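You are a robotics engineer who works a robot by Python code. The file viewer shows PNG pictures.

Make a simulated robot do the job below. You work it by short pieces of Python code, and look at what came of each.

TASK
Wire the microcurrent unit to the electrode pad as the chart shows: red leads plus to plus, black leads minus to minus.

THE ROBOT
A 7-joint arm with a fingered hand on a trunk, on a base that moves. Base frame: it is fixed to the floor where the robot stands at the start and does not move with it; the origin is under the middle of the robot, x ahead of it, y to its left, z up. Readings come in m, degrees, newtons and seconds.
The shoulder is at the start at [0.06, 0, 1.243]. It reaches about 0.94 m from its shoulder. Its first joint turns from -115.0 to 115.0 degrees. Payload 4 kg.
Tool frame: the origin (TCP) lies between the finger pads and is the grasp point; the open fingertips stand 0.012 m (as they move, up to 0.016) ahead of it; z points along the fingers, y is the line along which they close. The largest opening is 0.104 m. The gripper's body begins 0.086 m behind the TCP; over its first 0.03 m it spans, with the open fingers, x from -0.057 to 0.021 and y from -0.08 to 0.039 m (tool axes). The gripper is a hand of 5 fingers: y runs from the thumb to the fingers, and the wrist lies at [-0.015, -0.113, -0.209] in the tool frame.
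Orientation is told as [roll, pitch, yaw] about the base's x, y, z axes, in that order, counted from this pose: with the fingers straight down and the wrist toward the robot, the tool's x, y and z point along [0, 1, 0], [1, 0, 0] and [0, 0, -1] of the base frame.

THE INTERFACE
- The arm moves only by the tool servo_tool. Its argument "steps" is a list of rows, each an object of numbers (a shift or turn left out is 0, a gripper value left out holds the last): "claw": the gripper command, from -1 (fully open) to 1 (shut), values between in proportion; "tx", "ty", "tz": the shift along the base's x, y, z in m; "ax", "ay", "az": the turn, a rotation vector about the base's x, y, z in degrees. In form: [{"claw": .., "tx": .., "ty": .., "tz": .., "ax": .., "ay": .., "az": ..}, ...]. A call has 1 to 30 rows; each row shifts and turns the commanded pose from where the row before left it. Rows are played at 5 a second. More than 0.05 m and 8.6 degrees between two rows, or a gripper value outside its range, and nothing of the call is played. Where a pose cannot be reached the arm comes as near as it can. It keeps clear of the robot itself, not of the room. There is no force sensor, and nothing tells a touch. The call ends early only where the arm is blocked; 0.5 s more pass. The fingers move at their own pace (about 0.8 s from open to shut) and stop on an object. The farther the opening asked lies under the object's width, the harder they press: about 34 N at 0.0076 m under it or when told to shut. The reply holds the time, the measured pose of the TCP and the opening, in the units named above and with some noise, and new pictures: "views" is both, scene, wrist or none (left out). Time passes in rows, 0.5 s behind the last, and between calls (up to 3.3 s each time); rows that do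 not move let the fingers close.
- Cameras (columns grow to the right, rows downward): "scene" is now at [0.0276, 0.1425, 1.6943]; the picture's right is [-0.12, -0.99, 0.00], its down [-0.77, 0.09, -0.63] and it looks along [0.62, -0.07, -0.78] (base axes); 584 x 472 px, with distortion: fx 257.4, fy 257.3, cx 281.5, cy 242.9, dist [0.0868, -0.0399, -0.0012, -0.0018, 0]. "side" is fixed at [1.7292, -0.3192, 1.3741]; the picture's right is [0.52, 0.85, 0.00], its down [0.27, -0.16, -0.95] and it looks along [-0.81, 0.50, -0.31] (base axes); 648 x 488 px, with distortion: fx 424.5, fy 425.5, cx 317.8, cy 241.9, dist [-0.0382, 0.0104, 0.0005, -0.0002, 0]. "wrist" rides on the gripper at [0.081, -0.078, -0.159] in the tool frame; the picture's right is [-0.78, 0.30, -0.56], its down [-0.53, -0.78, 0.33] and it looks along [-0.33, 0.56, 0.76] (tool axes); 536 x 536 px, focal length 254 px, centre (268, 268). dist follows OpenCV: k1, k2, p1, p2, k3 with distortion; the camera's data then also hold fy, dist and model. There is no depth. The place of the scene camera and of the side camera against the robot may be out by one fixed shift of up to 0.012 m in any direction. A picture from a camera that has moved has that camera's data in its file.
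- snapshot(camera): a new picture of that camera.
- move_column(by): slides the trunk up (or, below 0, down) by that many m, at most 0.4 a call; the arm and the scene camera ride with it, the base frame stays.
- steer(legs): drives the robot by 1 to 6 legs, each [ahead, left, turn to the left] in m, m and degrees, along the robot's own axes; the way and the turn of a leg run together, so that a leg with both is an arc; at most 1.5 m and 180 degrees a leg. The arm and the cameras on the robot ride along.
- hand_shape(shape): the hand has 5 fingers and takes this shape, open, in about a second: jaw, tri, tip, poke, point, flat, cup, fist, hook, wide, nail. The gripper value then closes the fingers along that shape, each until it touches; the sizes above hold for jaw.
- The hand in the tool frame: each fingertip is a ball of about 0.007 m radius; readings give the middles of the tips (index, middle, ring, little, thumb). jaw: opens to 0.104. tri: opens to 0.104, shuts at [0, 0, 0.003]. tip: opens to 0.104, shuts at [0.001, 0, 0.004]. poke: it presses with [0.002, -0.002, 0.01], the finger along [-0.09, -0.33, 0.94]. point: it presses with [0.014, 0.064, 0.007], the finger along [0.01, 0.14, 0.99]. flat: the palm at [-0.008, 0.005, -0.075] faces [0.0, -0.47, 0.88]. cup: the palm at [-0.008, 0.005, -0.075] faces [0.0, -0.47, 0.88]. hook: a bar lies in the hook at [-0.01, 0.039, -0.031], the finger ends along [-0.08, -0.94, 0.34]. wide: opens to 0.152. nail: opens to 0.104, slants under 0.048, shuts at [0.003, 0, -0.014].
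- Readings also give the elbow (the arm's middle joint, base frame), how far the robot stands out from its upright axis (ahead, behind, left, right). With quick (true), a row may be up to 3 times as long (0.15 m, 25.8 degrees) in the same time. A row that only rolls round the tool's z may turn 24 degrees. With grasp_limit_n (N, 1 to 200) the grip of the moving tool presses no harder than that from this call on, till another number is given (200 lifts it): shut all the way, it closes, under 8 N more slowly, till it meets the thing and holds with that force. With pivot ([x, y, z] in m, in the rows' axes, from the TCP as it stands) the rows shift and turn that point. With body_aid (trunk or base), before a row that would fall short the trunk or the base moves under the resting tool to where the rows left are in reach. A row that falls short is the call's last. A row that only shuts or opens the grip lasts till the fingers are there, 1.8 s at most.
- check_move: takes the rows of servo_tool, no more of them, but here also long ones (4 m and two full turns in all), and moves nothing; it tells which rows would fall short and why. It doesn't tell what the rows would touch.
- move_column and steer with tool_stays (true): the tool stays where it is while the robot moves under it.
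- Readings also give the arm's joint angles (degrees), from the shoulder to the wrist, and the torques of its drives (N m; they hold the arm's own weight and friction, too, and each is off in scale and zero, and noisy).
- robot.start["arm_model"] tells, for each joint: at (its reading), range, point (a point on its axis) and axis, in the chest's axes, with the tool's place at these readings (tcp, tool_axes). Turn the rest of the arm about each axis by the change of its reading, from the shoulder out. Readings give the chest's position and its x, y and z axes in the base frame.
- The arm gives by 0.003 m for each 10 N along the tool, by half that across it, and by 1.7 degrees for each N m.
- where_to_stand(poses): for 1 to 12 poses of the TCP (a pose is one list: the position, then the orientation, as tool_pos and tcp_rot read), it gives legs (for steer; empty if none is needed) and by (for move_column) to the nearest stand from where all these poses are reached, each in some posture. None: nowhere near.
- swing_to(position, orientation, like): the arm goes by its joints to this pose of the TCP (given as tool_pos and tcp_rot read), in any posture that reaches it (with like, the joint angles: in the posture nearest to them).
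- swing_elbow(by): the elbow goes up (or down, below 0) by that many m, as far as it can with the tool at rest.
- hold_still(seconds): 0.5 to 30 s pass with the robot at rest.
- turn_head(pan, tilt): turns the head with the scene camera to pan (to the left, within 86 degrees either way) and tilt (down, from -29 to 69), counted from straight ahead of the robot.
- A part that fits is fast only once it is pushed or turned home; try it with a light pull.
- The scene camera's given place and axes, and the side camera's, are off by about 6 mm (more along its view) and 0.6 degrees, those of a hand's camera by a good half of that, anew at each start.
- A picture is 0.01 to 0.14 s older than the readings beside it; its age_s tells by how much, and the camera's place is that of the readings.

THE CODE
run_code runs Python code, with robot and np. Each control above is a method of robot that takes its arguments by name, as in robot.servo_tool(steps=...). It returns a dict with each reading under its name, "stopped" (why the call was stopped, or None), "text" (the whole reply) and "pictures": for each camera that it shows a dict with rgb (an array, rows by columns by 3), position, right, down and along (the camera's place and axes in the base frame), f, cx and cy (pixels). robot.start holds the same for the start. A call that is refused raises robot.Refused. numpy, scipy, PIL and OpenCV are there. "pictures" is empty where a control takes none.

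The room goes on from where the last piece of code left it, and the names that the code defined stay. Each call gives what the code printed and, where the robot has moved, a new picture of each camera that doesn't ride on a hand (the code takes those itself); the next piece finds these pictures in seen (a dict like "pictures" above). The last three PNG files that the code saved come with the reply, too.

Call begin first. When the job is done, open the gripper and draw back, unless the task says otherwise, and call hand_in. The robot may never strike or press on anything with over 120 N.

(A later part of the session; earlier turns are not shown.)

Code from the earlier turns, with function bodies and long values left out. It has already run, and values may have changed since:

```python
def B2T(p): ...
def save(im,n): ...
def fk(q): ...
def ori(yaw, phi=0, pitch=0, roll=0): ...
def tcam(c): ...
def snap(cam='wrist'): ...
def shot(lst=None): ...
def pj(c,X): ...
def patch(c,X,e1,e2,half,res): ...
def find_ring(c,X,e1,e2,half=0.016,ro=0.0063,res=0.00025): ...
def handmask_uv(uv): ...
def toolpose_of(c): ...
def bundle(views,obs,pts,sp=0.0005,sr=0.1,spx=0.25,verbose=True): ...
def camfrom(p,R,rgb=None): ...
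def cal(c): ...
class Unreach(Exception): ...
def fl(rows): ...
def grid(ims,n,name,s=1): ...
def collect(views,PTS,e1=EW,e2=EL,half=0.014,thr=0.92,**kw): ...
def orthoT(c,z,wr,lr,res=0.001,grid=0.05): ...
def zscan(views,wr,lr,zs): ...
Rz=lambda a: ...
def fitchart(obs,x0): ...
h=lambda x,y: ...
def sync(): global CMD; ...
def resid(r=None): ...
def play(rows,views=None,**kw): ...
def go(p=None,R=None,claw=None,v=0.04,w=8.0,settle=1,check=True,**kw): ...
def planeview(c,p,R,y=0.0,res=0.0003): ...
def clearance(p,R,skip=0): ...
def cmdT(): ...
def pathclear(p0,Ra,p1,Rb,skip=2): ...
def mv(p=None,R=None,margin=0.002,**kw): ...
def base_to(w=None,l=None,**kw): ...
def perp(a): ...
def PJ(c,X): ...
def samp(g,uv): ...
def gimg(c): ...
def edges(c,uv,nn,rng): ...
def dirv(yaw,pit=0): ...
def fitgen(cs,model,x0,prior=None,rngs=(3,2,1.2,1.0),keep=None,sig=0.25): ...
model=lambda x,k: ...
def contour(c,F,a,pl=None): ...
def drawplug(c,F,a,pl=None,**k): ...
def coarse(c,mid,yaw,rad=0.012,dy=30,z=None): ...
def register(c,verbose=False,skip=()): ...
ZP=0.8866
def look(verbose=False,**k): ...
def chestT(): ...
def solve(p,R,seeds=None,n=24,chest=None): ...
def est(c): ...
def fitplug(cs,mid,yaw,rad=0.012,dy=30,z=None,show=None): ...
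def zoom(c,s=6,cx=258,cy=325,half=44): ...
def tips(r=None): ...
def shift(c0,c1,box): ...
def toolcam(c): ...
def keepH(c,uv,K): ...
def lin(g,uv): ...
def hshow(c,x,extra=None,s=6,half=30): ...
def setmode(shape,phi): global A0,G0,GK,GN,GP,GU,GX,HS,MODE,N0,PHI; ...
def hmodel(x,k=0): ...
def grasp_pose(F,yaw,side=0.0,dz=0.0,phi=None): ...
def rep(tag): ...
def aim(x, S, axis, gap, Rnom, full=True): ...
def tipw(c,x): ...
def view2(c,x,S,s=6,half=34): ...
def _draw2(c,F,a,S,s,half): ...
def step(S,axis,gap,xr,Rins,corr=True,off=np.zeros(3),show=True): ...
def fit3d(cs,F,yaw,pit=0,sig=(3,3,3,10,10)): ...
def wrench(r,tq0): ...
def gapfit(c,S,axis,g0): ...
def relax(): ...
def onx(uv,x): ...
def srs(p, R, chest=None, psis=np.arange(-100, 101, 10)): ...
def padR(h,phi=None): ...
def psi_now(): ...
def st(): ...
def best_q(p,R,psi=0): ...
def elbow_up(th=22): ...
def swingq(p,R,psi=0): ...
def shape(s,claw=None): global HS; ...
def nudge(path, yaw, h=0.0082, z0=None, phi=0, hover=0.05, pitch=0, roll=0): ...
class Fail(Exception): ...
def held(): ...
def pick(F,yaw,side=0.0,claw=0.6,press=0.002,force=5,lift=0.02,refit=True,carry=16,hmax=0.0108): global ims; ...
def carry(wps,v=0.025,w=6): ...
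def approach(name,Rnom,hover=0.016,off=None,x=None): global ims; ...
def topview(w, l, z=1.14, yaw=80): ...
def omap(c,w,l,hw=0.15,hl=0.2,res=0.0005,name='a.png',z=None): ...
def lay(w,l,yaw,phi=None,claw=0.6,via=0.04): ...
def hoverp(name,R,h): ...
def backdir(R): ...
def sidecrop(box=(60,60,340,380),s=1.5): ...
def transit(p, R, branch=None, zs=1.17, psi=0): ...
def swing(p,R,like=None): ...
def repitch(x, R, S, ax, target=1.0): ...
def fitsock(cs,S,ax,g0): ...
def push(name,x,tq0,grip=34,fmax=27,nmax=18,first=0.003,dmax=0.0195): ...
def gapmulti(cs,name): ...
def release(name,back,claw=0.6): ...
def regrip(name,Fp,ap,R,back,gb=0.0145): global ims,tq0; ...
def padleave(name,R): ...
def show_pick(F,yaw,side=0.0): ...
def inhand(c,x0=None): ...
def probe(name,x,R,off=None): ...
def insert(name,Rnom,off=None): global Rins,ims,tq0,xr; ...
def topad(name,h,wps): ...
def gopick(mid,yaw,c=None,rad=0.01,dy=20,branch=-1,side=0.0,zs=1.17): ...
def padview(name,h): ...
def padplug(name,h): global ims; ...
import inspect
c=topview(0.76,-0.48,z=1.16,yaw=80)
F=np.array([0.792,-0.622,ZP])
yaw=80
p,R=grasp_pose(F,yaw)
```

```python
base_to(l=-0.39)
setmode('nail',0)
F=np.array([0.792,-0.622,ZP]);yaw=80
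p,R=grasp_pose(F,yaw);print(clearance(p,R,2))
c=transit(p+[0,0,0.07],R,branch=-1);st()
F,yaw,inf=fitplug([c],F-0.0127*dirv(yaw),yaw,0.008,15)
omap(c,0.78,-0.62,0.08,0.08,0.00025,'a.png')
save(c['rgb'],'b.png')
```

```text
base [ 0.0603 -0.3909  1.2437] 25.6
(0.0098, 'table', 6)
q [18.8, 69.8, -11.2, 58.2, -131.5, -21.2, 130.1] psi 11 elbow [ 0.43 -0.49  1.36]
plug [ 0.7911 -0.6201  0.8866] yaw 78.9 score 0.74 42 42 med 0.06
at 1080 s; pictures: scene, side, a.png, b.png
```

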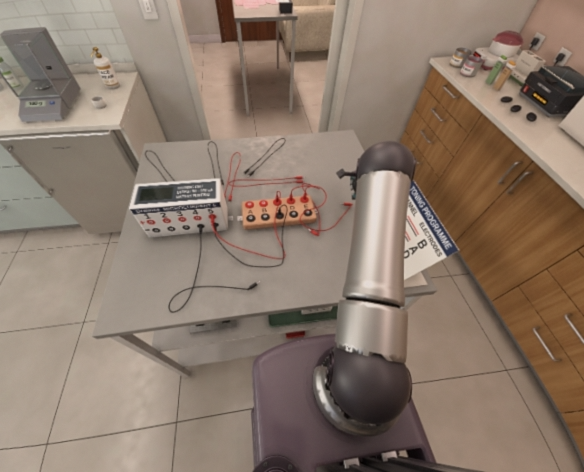

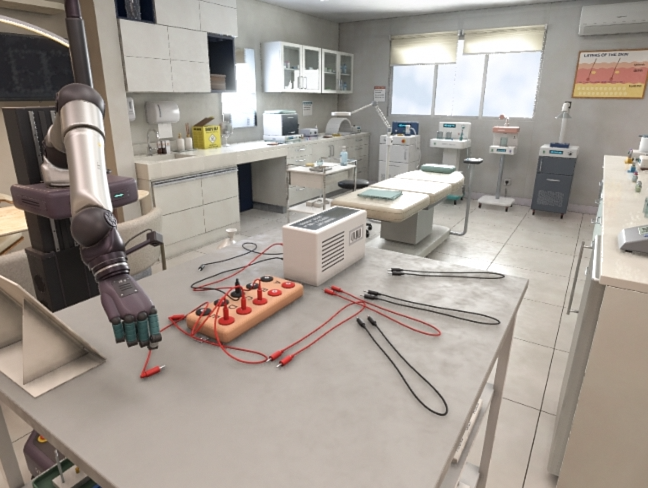

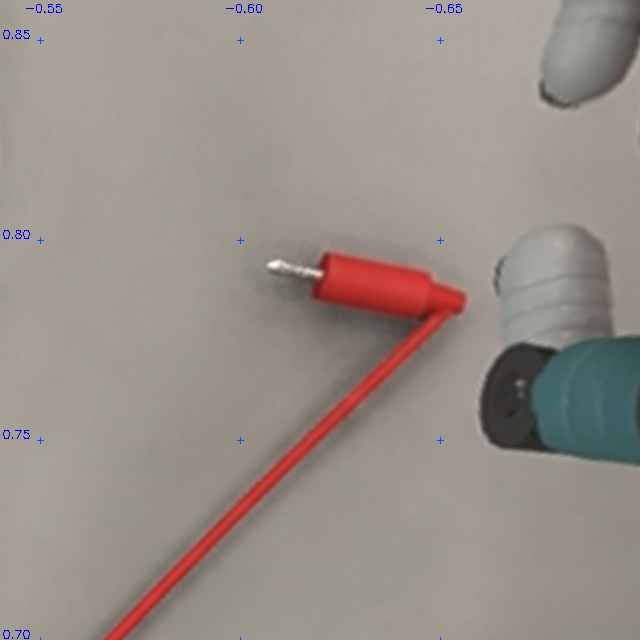

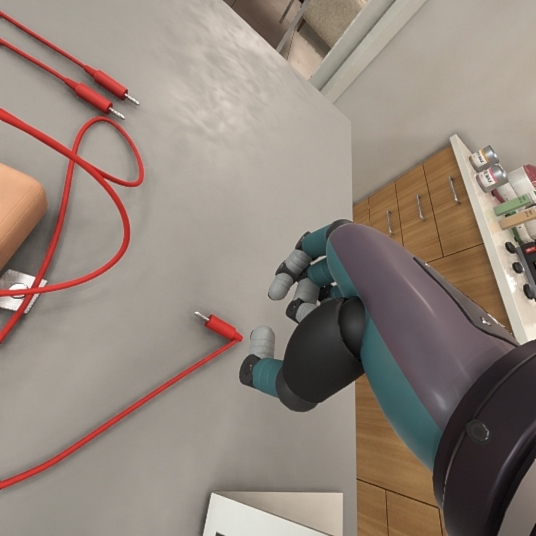

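```python
GB=0.0095
try: x=show_pick(F,yaw)
finally: GB=0.0145
st()
```

```text
refit [ 0.7 -1.4] -0.5 33; tips 6.5 mm up; inhand [12.2  2.6  1.3 -0.9 23.8] 10 [  8.8   7.3 -14.1] [  1.2 -11.1 -15.7]
q [18.7, 75.9, -9.8, 55.4, -129.6, -17.5, 129.3] psi 10 elbow [ 0.44 -0.49  1.33]
at 1088 s; pictures: scene, side, a.png
```

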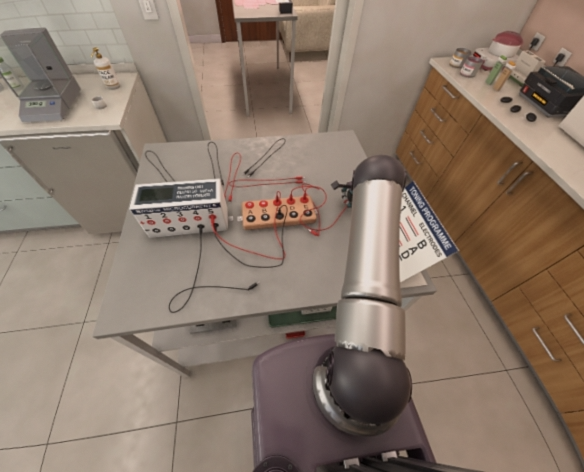

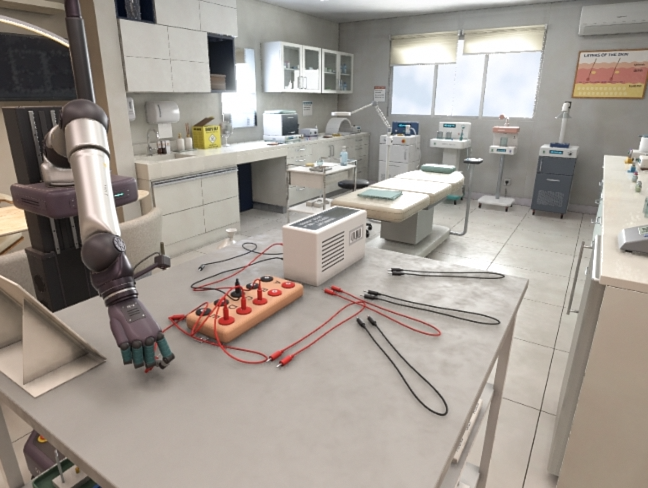

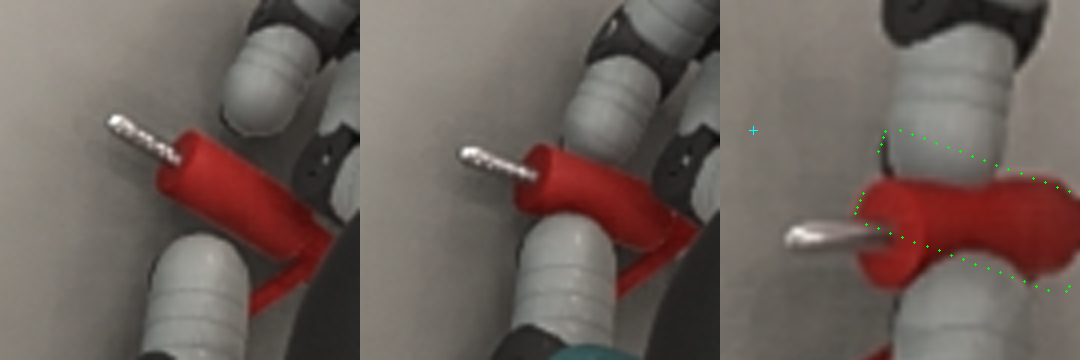

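```python
R=ori(79,0)
def pg(w,l,z,R): return np.array([w,l,z])-R@G0
for w,l in[(0.70,-0.60),(0.60,-0.585),(0.52,-0.58)]:
    carry([(pg(w,l,0.915,R),R)],v=0.02);print(*tips())
c=look();est(c);st()
omap(c,0.68,-0.5,0.22,0.2,0.0005,'a.png');save(c['rgb'],'b.png')
```

```text
[  5.3   8.5 -14.1] [  4.5 -11.7 -15.9]
[  5.3   8.5 -14.1] [  4.5 -11.7 -15.9]
[  4.1   7.7 -13.7] [  5.1 -12.3 -15.6]
q [65.7, 62.2, 35.9, 116.8, -163.5, 24.0, 119.6] psi -34 elbow [ 0.25 -0.67  1.41]
at 1094 s; pictures: scene, side, a.png, b.png
```

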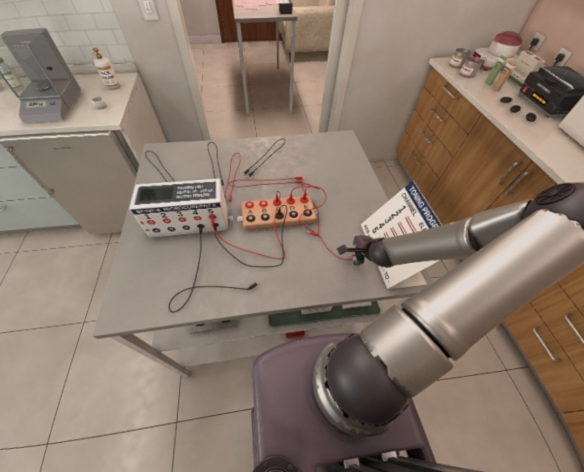

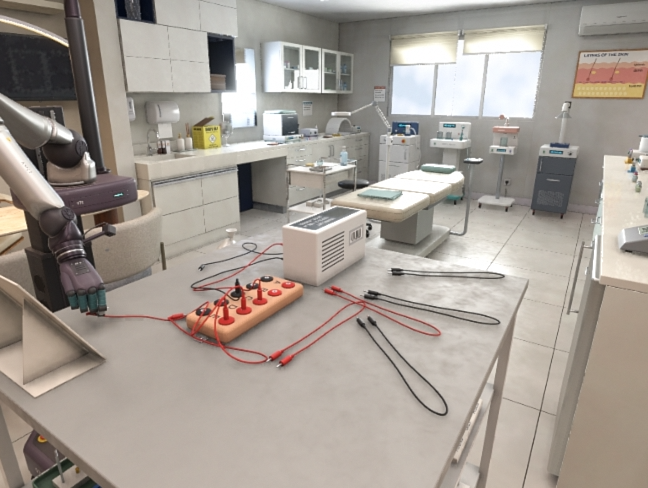

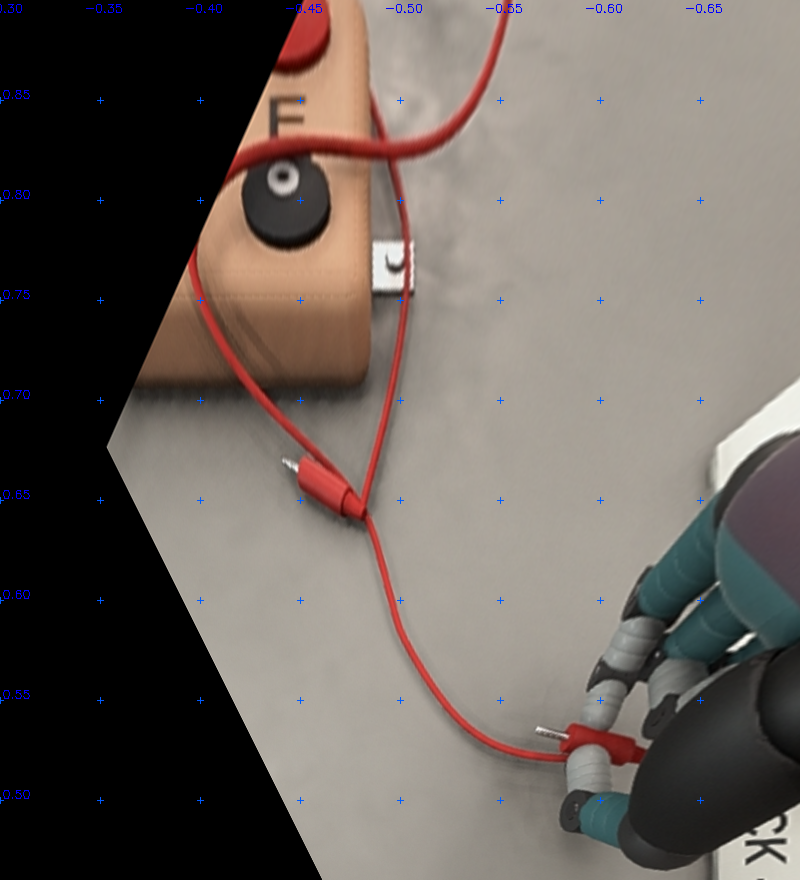

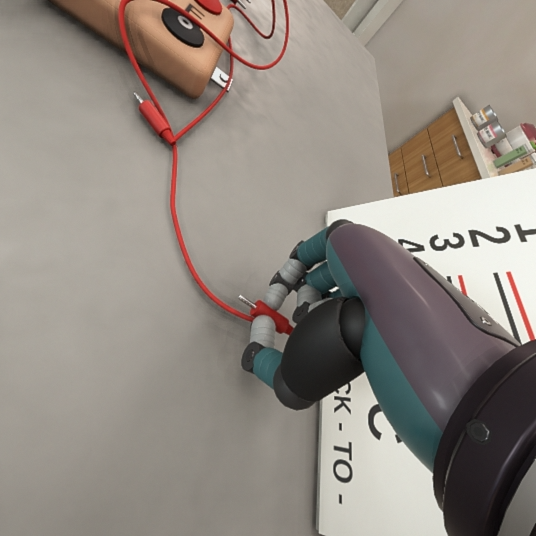

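```python
base_to(l=-0.27,tool_stays=True);st();print(*tips())
c=look();est(c)
R=ori(79,0)
carry([(pg(0.46,-0.585,0.915,R),R),(pg(0.40,-0.59,0.915,R),R)],v=0.02);print(*tips())
c=look();est(c);st()
omap(c,0.60,-0.5,0.25,0.2,0.0006,'a.png');save(c['rgb'],'b.png')
```

```text
base [ 0.0595 -0.2696  1.2439] 25.4
q [74.6, 64.3, 34.2, 102.0, -164.7, 6.3, 111.5] psi -32 elbow [ 0.2  -0.57  1.39]
[  4.    9.  -14.4] [  3.1 -11.6 -14.9]
[  3.4   8.3 -13. ] [  1.9 -12.7 -15. ]
q [99.8, 66.9, 42.2, 114.1, -158.4, 7.5, 84.9] psi -41 elbow [ 0.06 -0.59  1.38]
at 1102 s; pictures: scene, side, a.png, b.png
```

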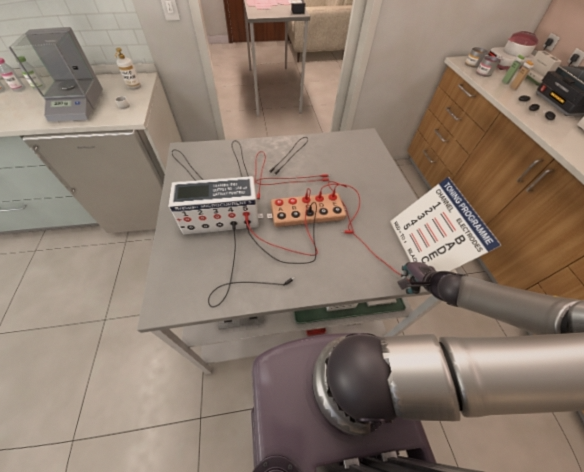

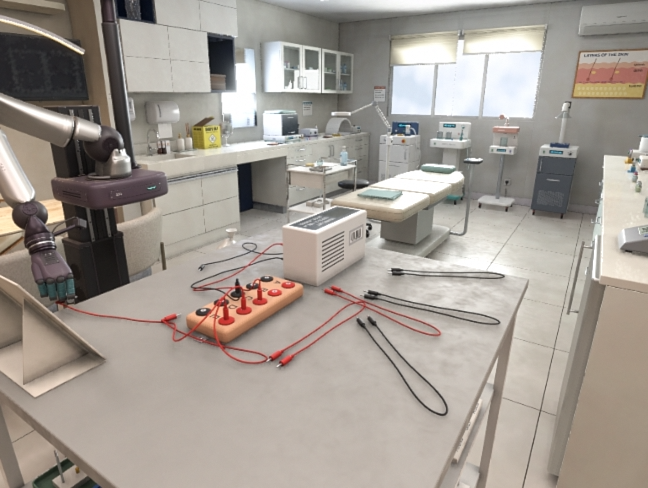

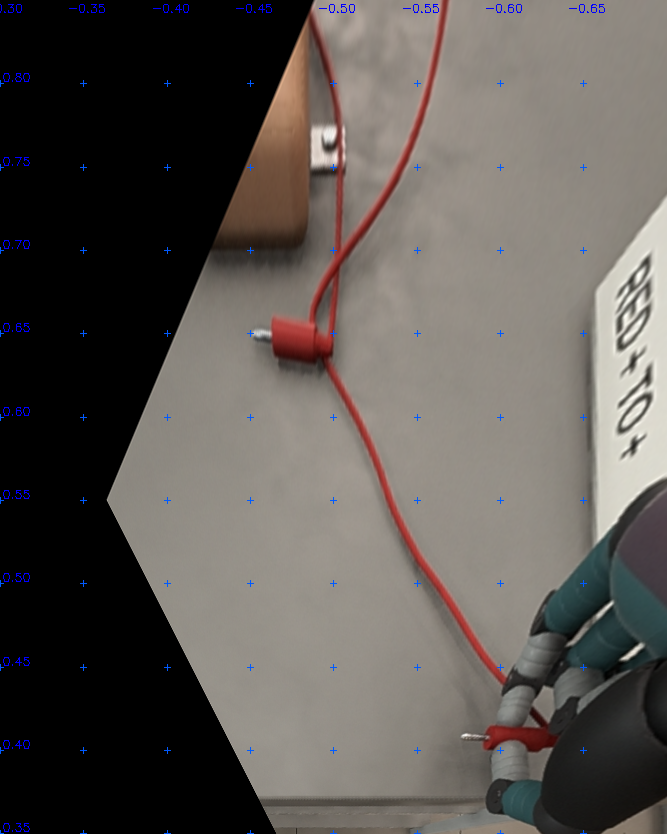

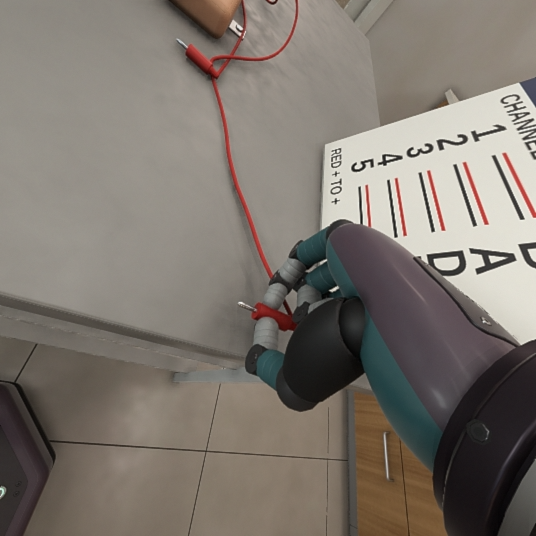

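```python
R=ori(90,0)
carry([(pg(0.415,-0.53,0.91,R),R),(pg(0.425,-0.45,0.905,R),R)],v=0.02);st()
lay(0.425,-0.43,90,phi=0,via=0.015)
c=look();est(c);st()
omap(c,0.58,-0.45,0.22,0.2,0.0006,'a.png')
```

```text
q [92.1, 71.5, 45.5, 127.6, -162.6, 22.9, 85.7] psi -50 elbow [ 0.11 -0.6   1.36]
q [94.7, 69.3, 52.4, 132.0, -150.0, 25.2, 76.5] psi -53 elbow [ 0.09 -0.6   1.37]
at 1113 s; pictures: scene, side, a.png
```

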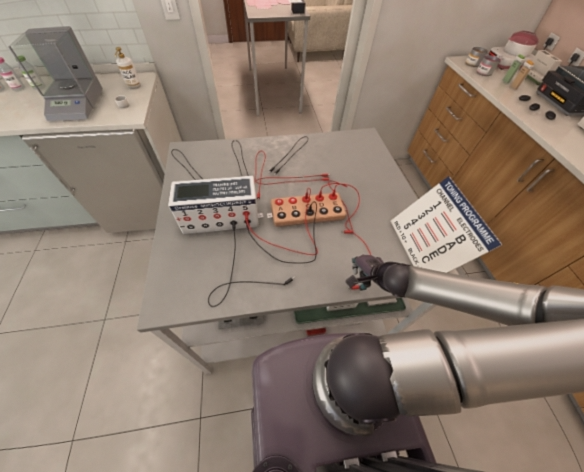

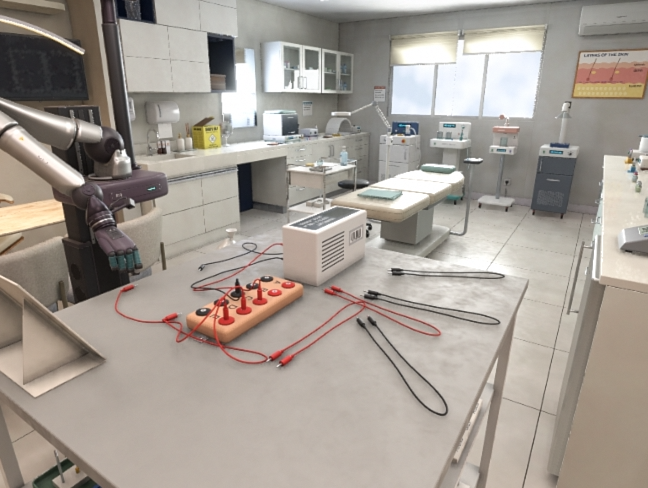

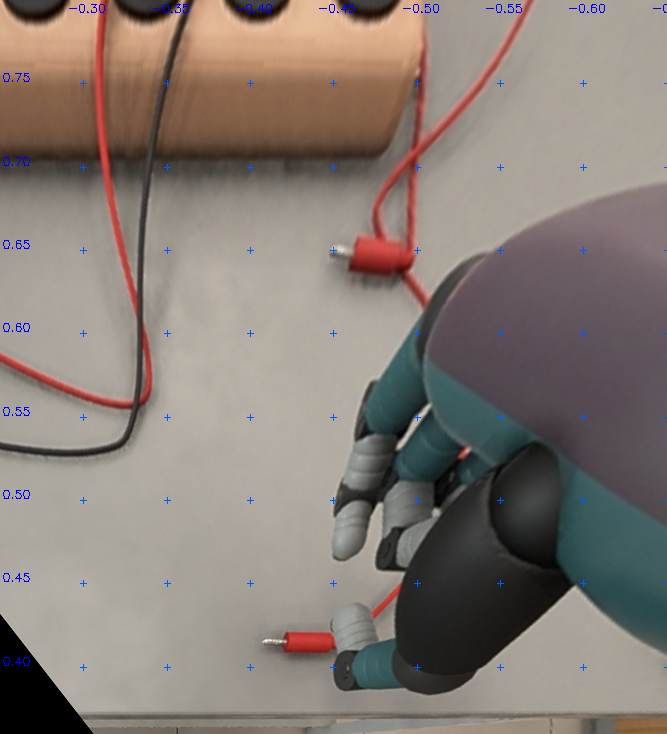

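```python
setmode('nail',0)
F=np.array([0.648,-0.462,ZP]);yaw=88
p,R=grasp_pose(F,yaw);print(clearance(p,R,2))
c=transit(p+[0,0,0.06]-0.02*dirv(yaw),R,branch=-1);st()
F,yaw,inf=fitplug([c],F-0.0127*dirv(yaw),yaw,0.008,15)
omap(c,0.67,-0.48,0.08,0.08,0.00025,'a.png')
save(c['rgb'],'b.png');save(sidecrop((130,270,260,370),6),'c.png')
```

```text
(0.0055, 'pad', 7)
q [48.1, 59.4, 24.3, 91.2, -130.7, -1.7, 92.2] psi -21 elbow [ 0.32 -0.49  1.42]
plug [ 0.6413 -0.4615  0.8866] yaw 90.6 score 0.72 40 40 med 0.09
at 1124 s; pictures: scene, side, a.png, b.png, c.png
```

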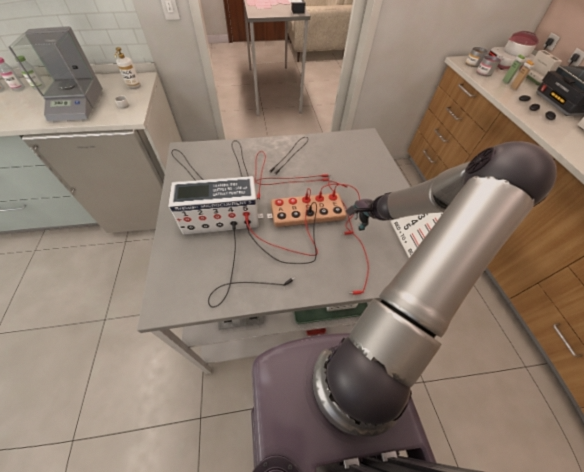

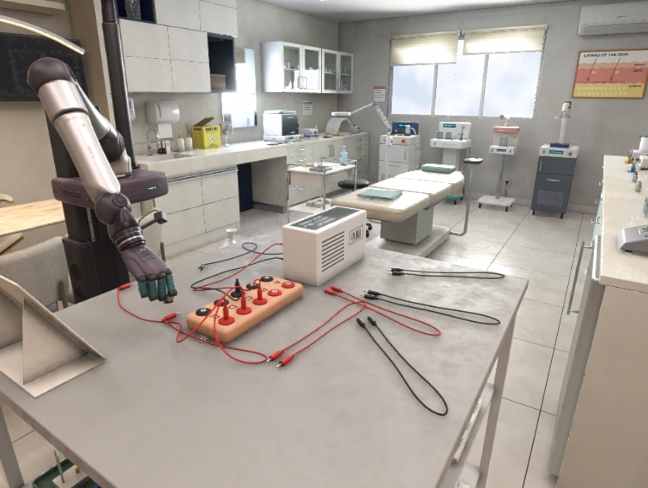

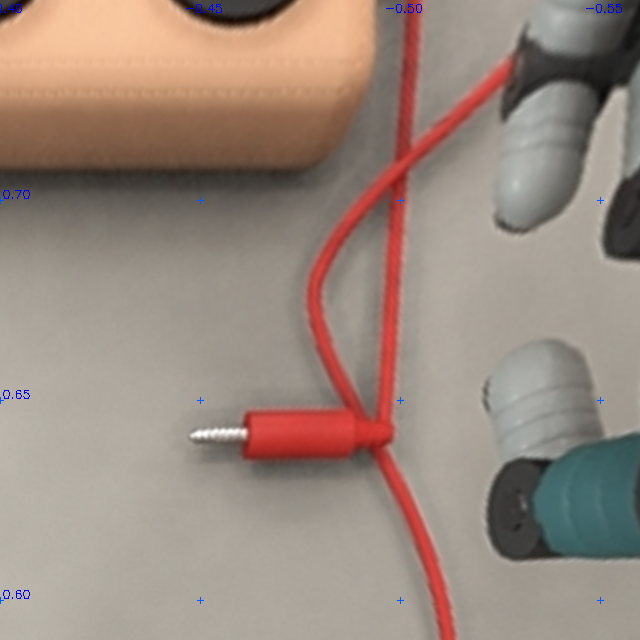

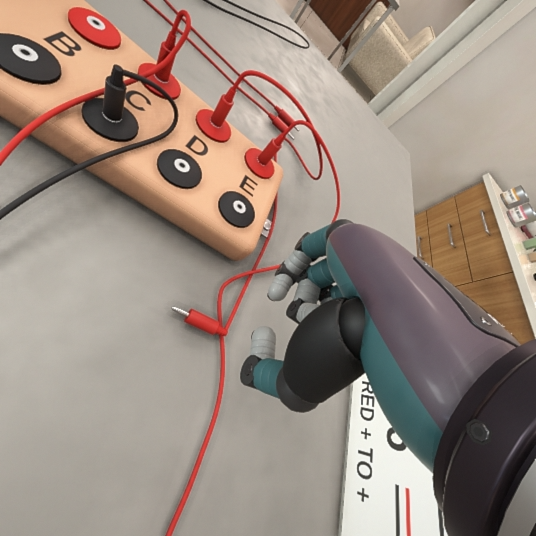

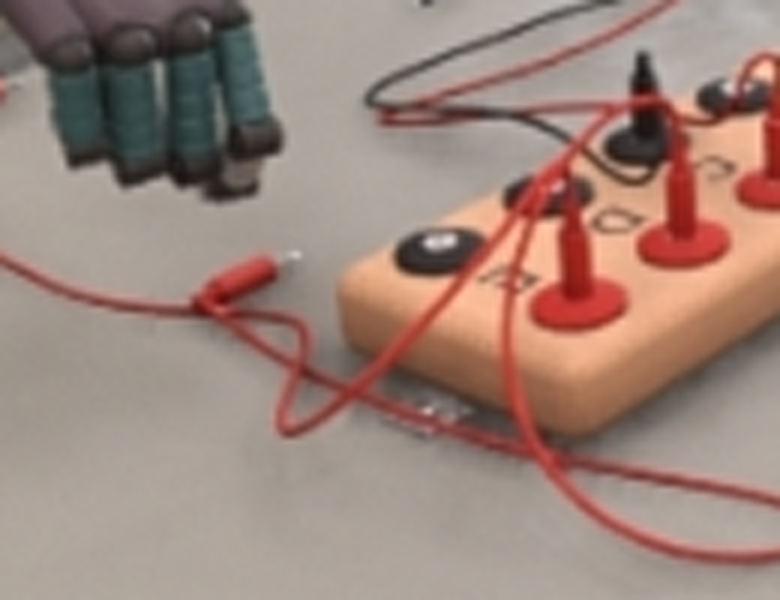

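```python
GB=0.0115
try: x=show_pick(F,yaw)
finally: GB=0.0145
for w,l,z,y in[(0.635,-0.49,0.925,80),(0.61,-0.53,0.925,30),(0.59,-0.55,0.925,-25),(0.58,-0.56,0.92,-75)]:
    R=ori(y,0);carry([(pg(w,l,z,R),R)],v=0.02);print(*tips());st()
c=look();est(c);save(c['rgb'],'b.png')
```

```text
refit [ 0.1 -0.1] -0.3 24; tips 6.7 mm up; inhand [12.  -0.5  0.3 -4.7  0.1] 26 [  4.5   9.2 -14.1] [  1.7 -10.9 -16.3]
[  4.5   9.2 -14.1] [  1.7 -10.9 -16.3]
q [52.8, 63.7, 31.9, 94.9, -132.8, 10.7, 95.3] psi -29 elbow [ 0.31 -0.52  1.4 ]
[  3.1  10.9 -14.2] [  1.7 -10.9 -16.3]
q [48.8, 64.6, 34.8, 96.2, -112.6, 45.1, 121.1] psi -32 elbow [ 0.33 -0.51  1.39]
[  3.7  10.  -14. ] [  2.2  -9.3 -16.4]
q [29.4, 65.1, 15.8, 78.5, -62.7, 61.1, 136.9] psi -15 elbow [ 0.4  -0.42  1.39]
[  3.7  10.  -14. ] [  2.2  -9.3 -16.4]
q [30.9, 77.0, 16.4, 51.7, -37.2, 87.0, 156.7] psi -16 elbow [ 0.41 -0.44  1.32]
at 1142 s; pictures: scene, side, a.png, b.png
```

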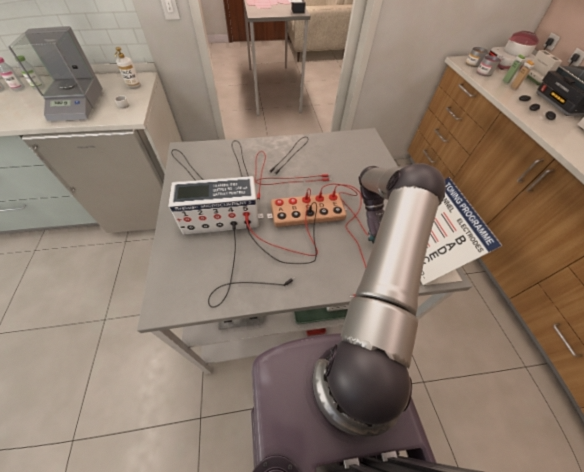

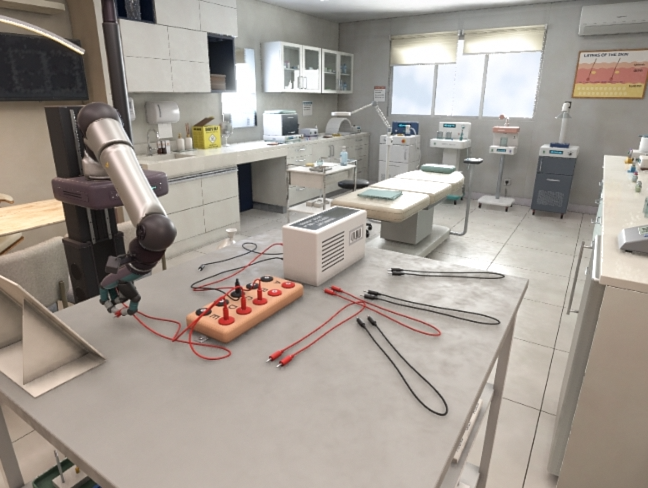

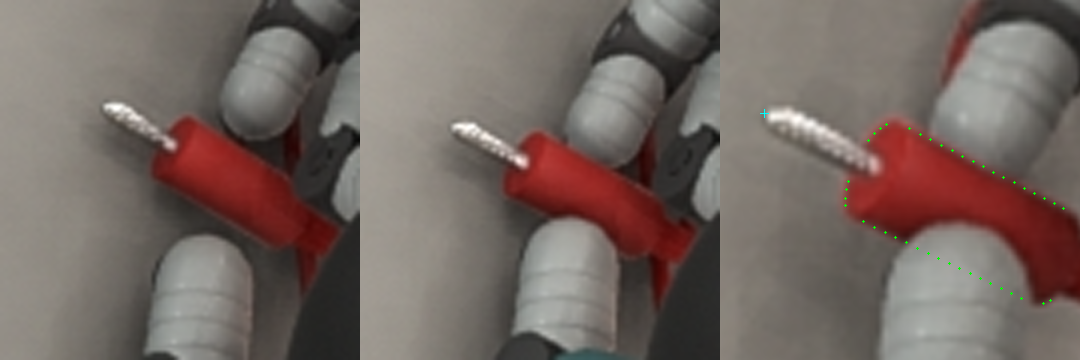

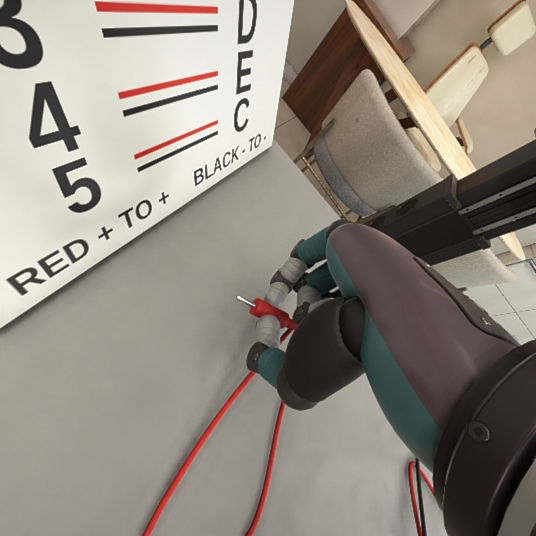

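```python
lay(0.58,-0.575,-75,phi=0,via=0.015)
p,R=cmdT();mv(p+[0,0.03,0.15],R);st()
R=ori(-10,0);mv([0.60,-0.50,1.12],R);st()
c=look();est(c)
omap(c,0.68,-0.45,0.28,0.25,0.0006,'a.png');save(c['rgb'],'b.png')
```

```text
q [31.6, 57.4, 18.9, 59.7, -34.4, 98.1, 153.9] psi -16 elbow [ 0.37 -0.42  1.43]
q [31.8, 38.8, 26.0, 87.7, -57.9, 69.8, 117.4] psi -16 elbow [ 0.31 -0.38  1.52]
at 1150 s; pictures: scene, side, a.png, b.png
```

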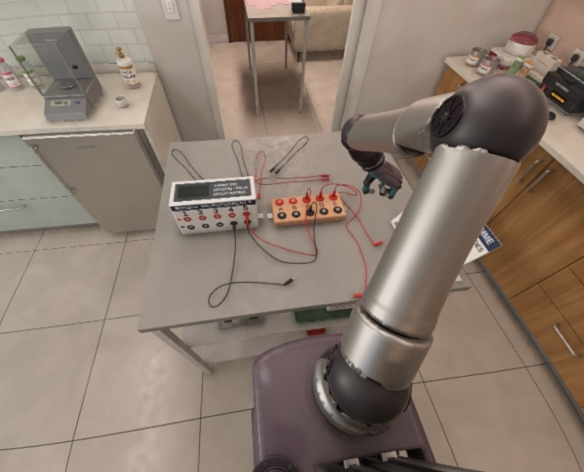

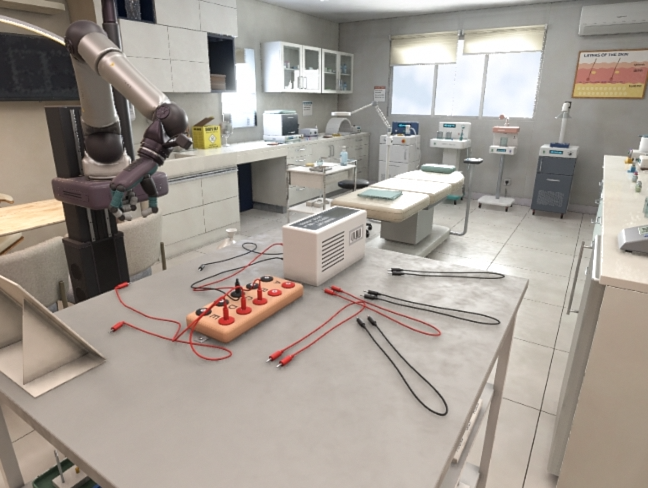

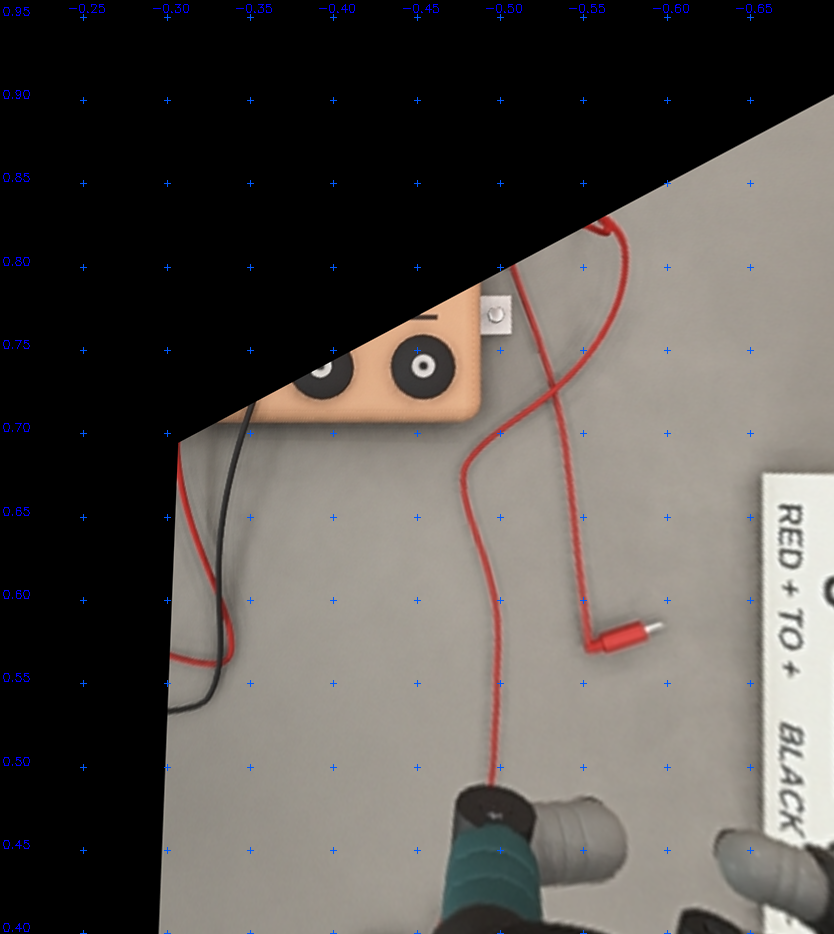

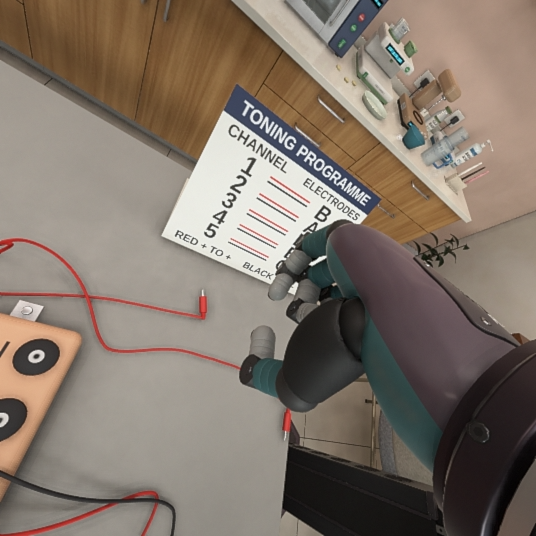

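```python
c=seen['scene']
def scn(c=None):
    c=c or snap('scene')[0];d=dict(c)
    for k in('position','right','down','along'): d[k]=B2T(np.array(c[k]))
    return d
omap(scn(c),0.62,-0.2,0.28,0.45,0.001,'a.png')
```

```text
at 1150 s; pictures: a.png
```

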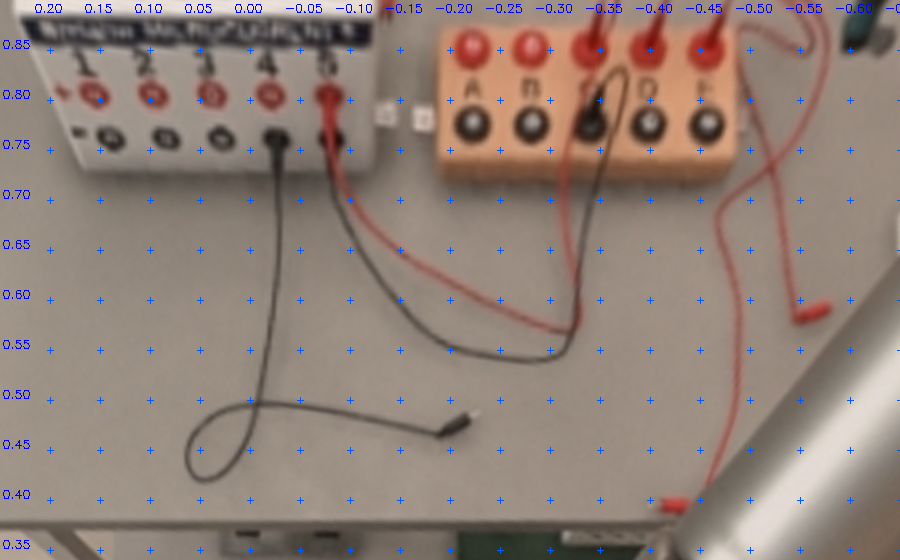

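```python
setmode('nail',25)
F=np.array([0.475,-0.225,ZP]);yaw=-58
p,R=grasp_pose(F,yaw);print(clearance(p,R,2))
c=transit(p-0.03*dirv(yaw)+[0,0,0.08],R,branch=-1);st()
F,yaw,inf=fitplug([c],F-0.0127*dirv(yaw),yaw,0.02,25)
omap(c,0.47,-0.28,0.12,0.2,0.0005,'a.png')
```

```text
(0.0088, 'table', 2)
q [-21.7, 54.3, 10.7, 100.0, 149.7, -70.2, 29.7] psi -9 elbow [ 0.38 -0.16  1.45]
plug [ 0.4711 -0.2272  0.8866] yaw -60.6 score 0.84 44 43 med 0.10
at 1161 s; pictures: scene, side, a.png
```

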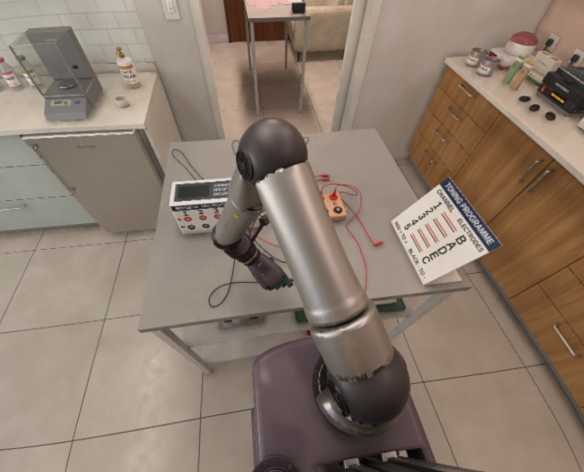

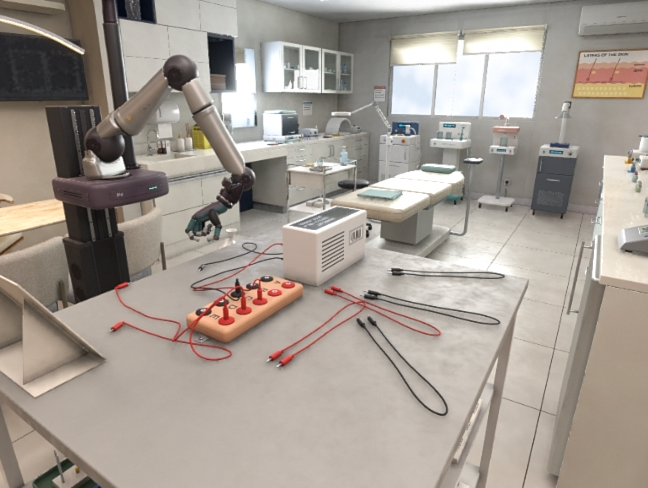

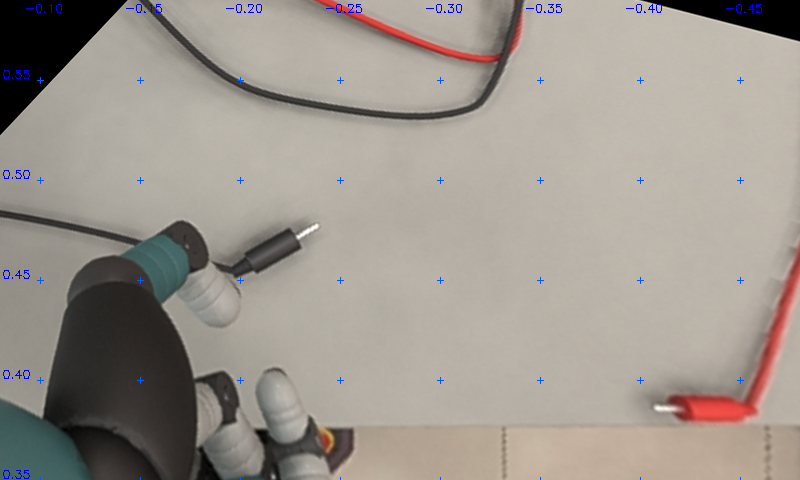

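```python
x=show_pick(F,yaw);st()
```

```text
refit [0.4 0.1] 0.2 38; tips 8.0 mm up; inhand [14.2 -2.2  0.9 -3.   1.2] 23 [  4.3   8.7 -14.5] [  3.2 -12.5 -15.5]
q [-16.6, 63.6, 11.8, 95.7, 144.3, -66.6, 33.0] psi -11 elbow [ 0.42 -0.18  1.4 ]
at 1168 s; pictures: scene, side, a.png
```

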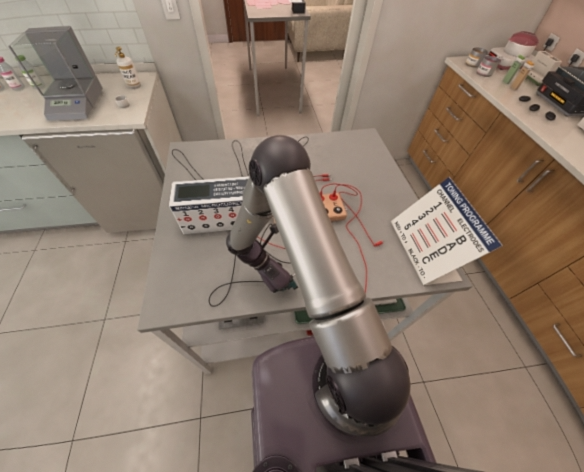

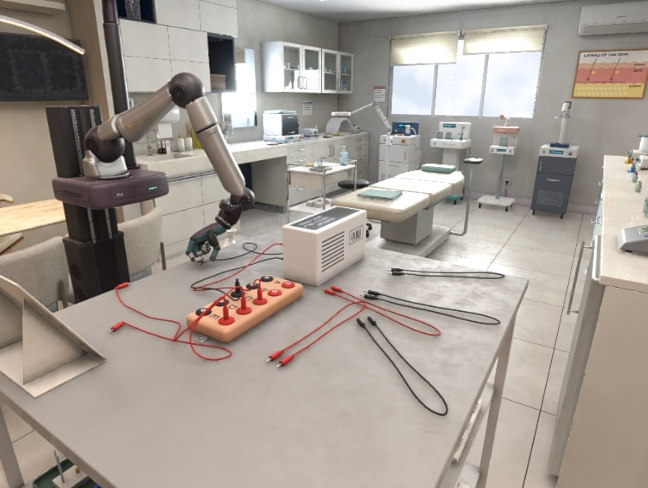

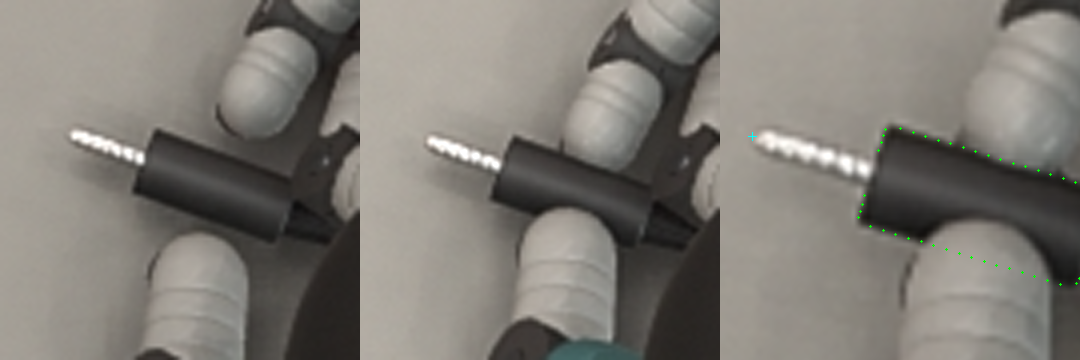

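```python
topad('E-',-10,[([0.48,-0.24,1.0],ori(-60,25)),([0.52,-0.28,1.06],ori(0,25)),([0.56,-0.33,1.07],ori(60,25,10)),([0.62,-0.39,1.08],ori(115,25,45))])
c=look();est(c);x,inf=inhand(c);print(x.round(1),inf['inl']);save(c['rgb'],'a.png');save(sidecrop((100,200,340,380),3),'b.png')
```

```text
swung
q [32.9, 65.5, 1.7, 82.3, -76.9, -57.1, -41.2] psi -2 elbow [ 0.39 -0.44  1.41]
[15.5 -3.   1.2 -1.7 -1. ] 15
at 1191 s; pictures: scene, side, a.png, b.png
```

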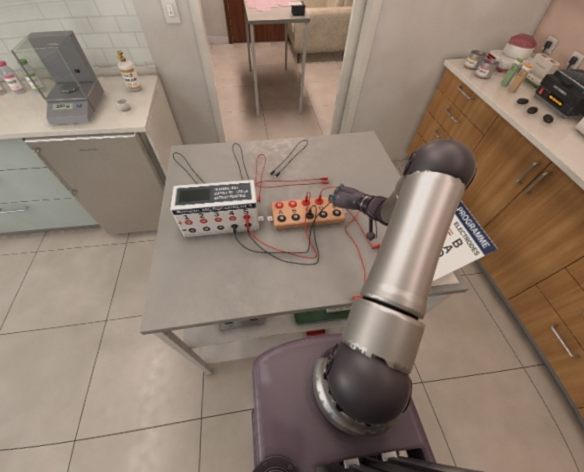

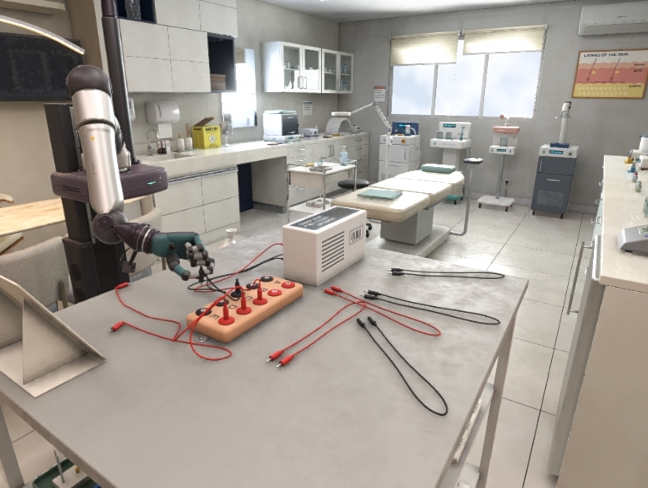

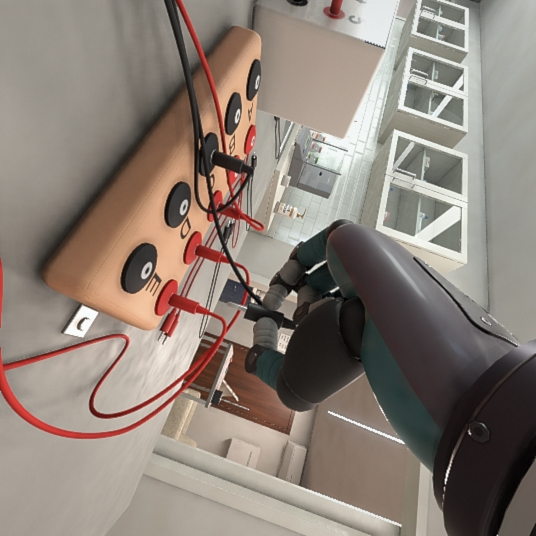

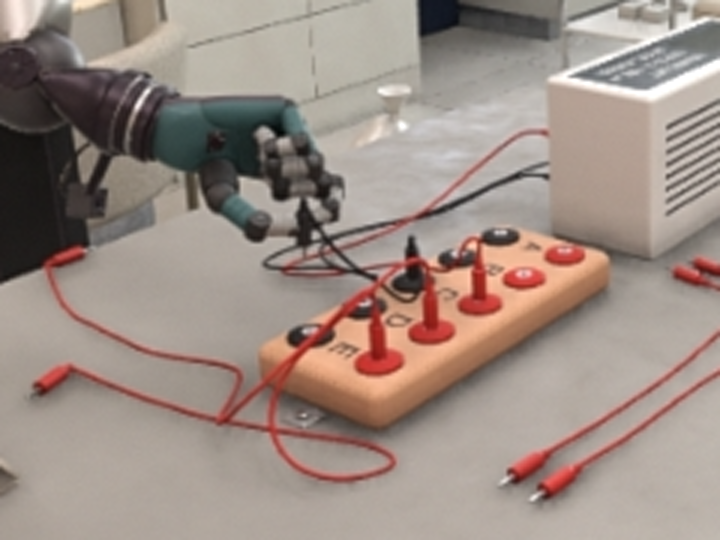

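```python
g=padplug('E-',-10);st()
```

```text
E- x [15.5 -3.   1.1 -2.  -1.1] aim err [-0.3  0.5  2. ] -> tip [-1.5 -0.7 -4.9] dx [-0.2 -0.2 -0.  -0.8  0.7] 17 F [-0.6  0.3 -0.1] reg 0
push 7.0/3(0.9) 8.8/7(1.4) 10.2/6(0.8) 11.6/6(0.2) 11.8/7(0.7) 14.0/9(0.7) 14.2/11(0.7) 15.0/14(2.0) 15.2/15(1.9) 16.0/17(0.9) 17.4/17(0.4) 18.8/18(0.8) F [  2.   5. -18.]
E- gap 7.5 tilt -1.4 -1.8 [(np.float64(3.3), 29), (np.float64(4.3), 32), (np.float64(7.5), 36)]
[  9.9   5.4   1.1  29.5 -24.3] 10 [  3.1   9.4 -13.3] [  3. -12. -16.]
push 6.4/3(0.3) 9.2/6(0.8) 11.6/3(0.8) 14.0/4(1.1) 14.8/5(1.1) 15.1/7(1.1) 14.5/9(0.6) 15.4/10(0.7) 15.8/12(0.3) 17.5/13(0.4) F [ -5.  -4. -13.]
E- gap 0.7 tilt 0.0 -1.0 [(np.float64(0.7), 40), (np.float64(7.1), 26), (np.float64(10.4), 21)]
q [28.0, 59.3, -6.4, 88.3, -89.9, -54.4, -18.7] psi 6 elbow [ 0.38 -0.41  1.43]
at 1232 s; pictures: scene, side, a.png
```

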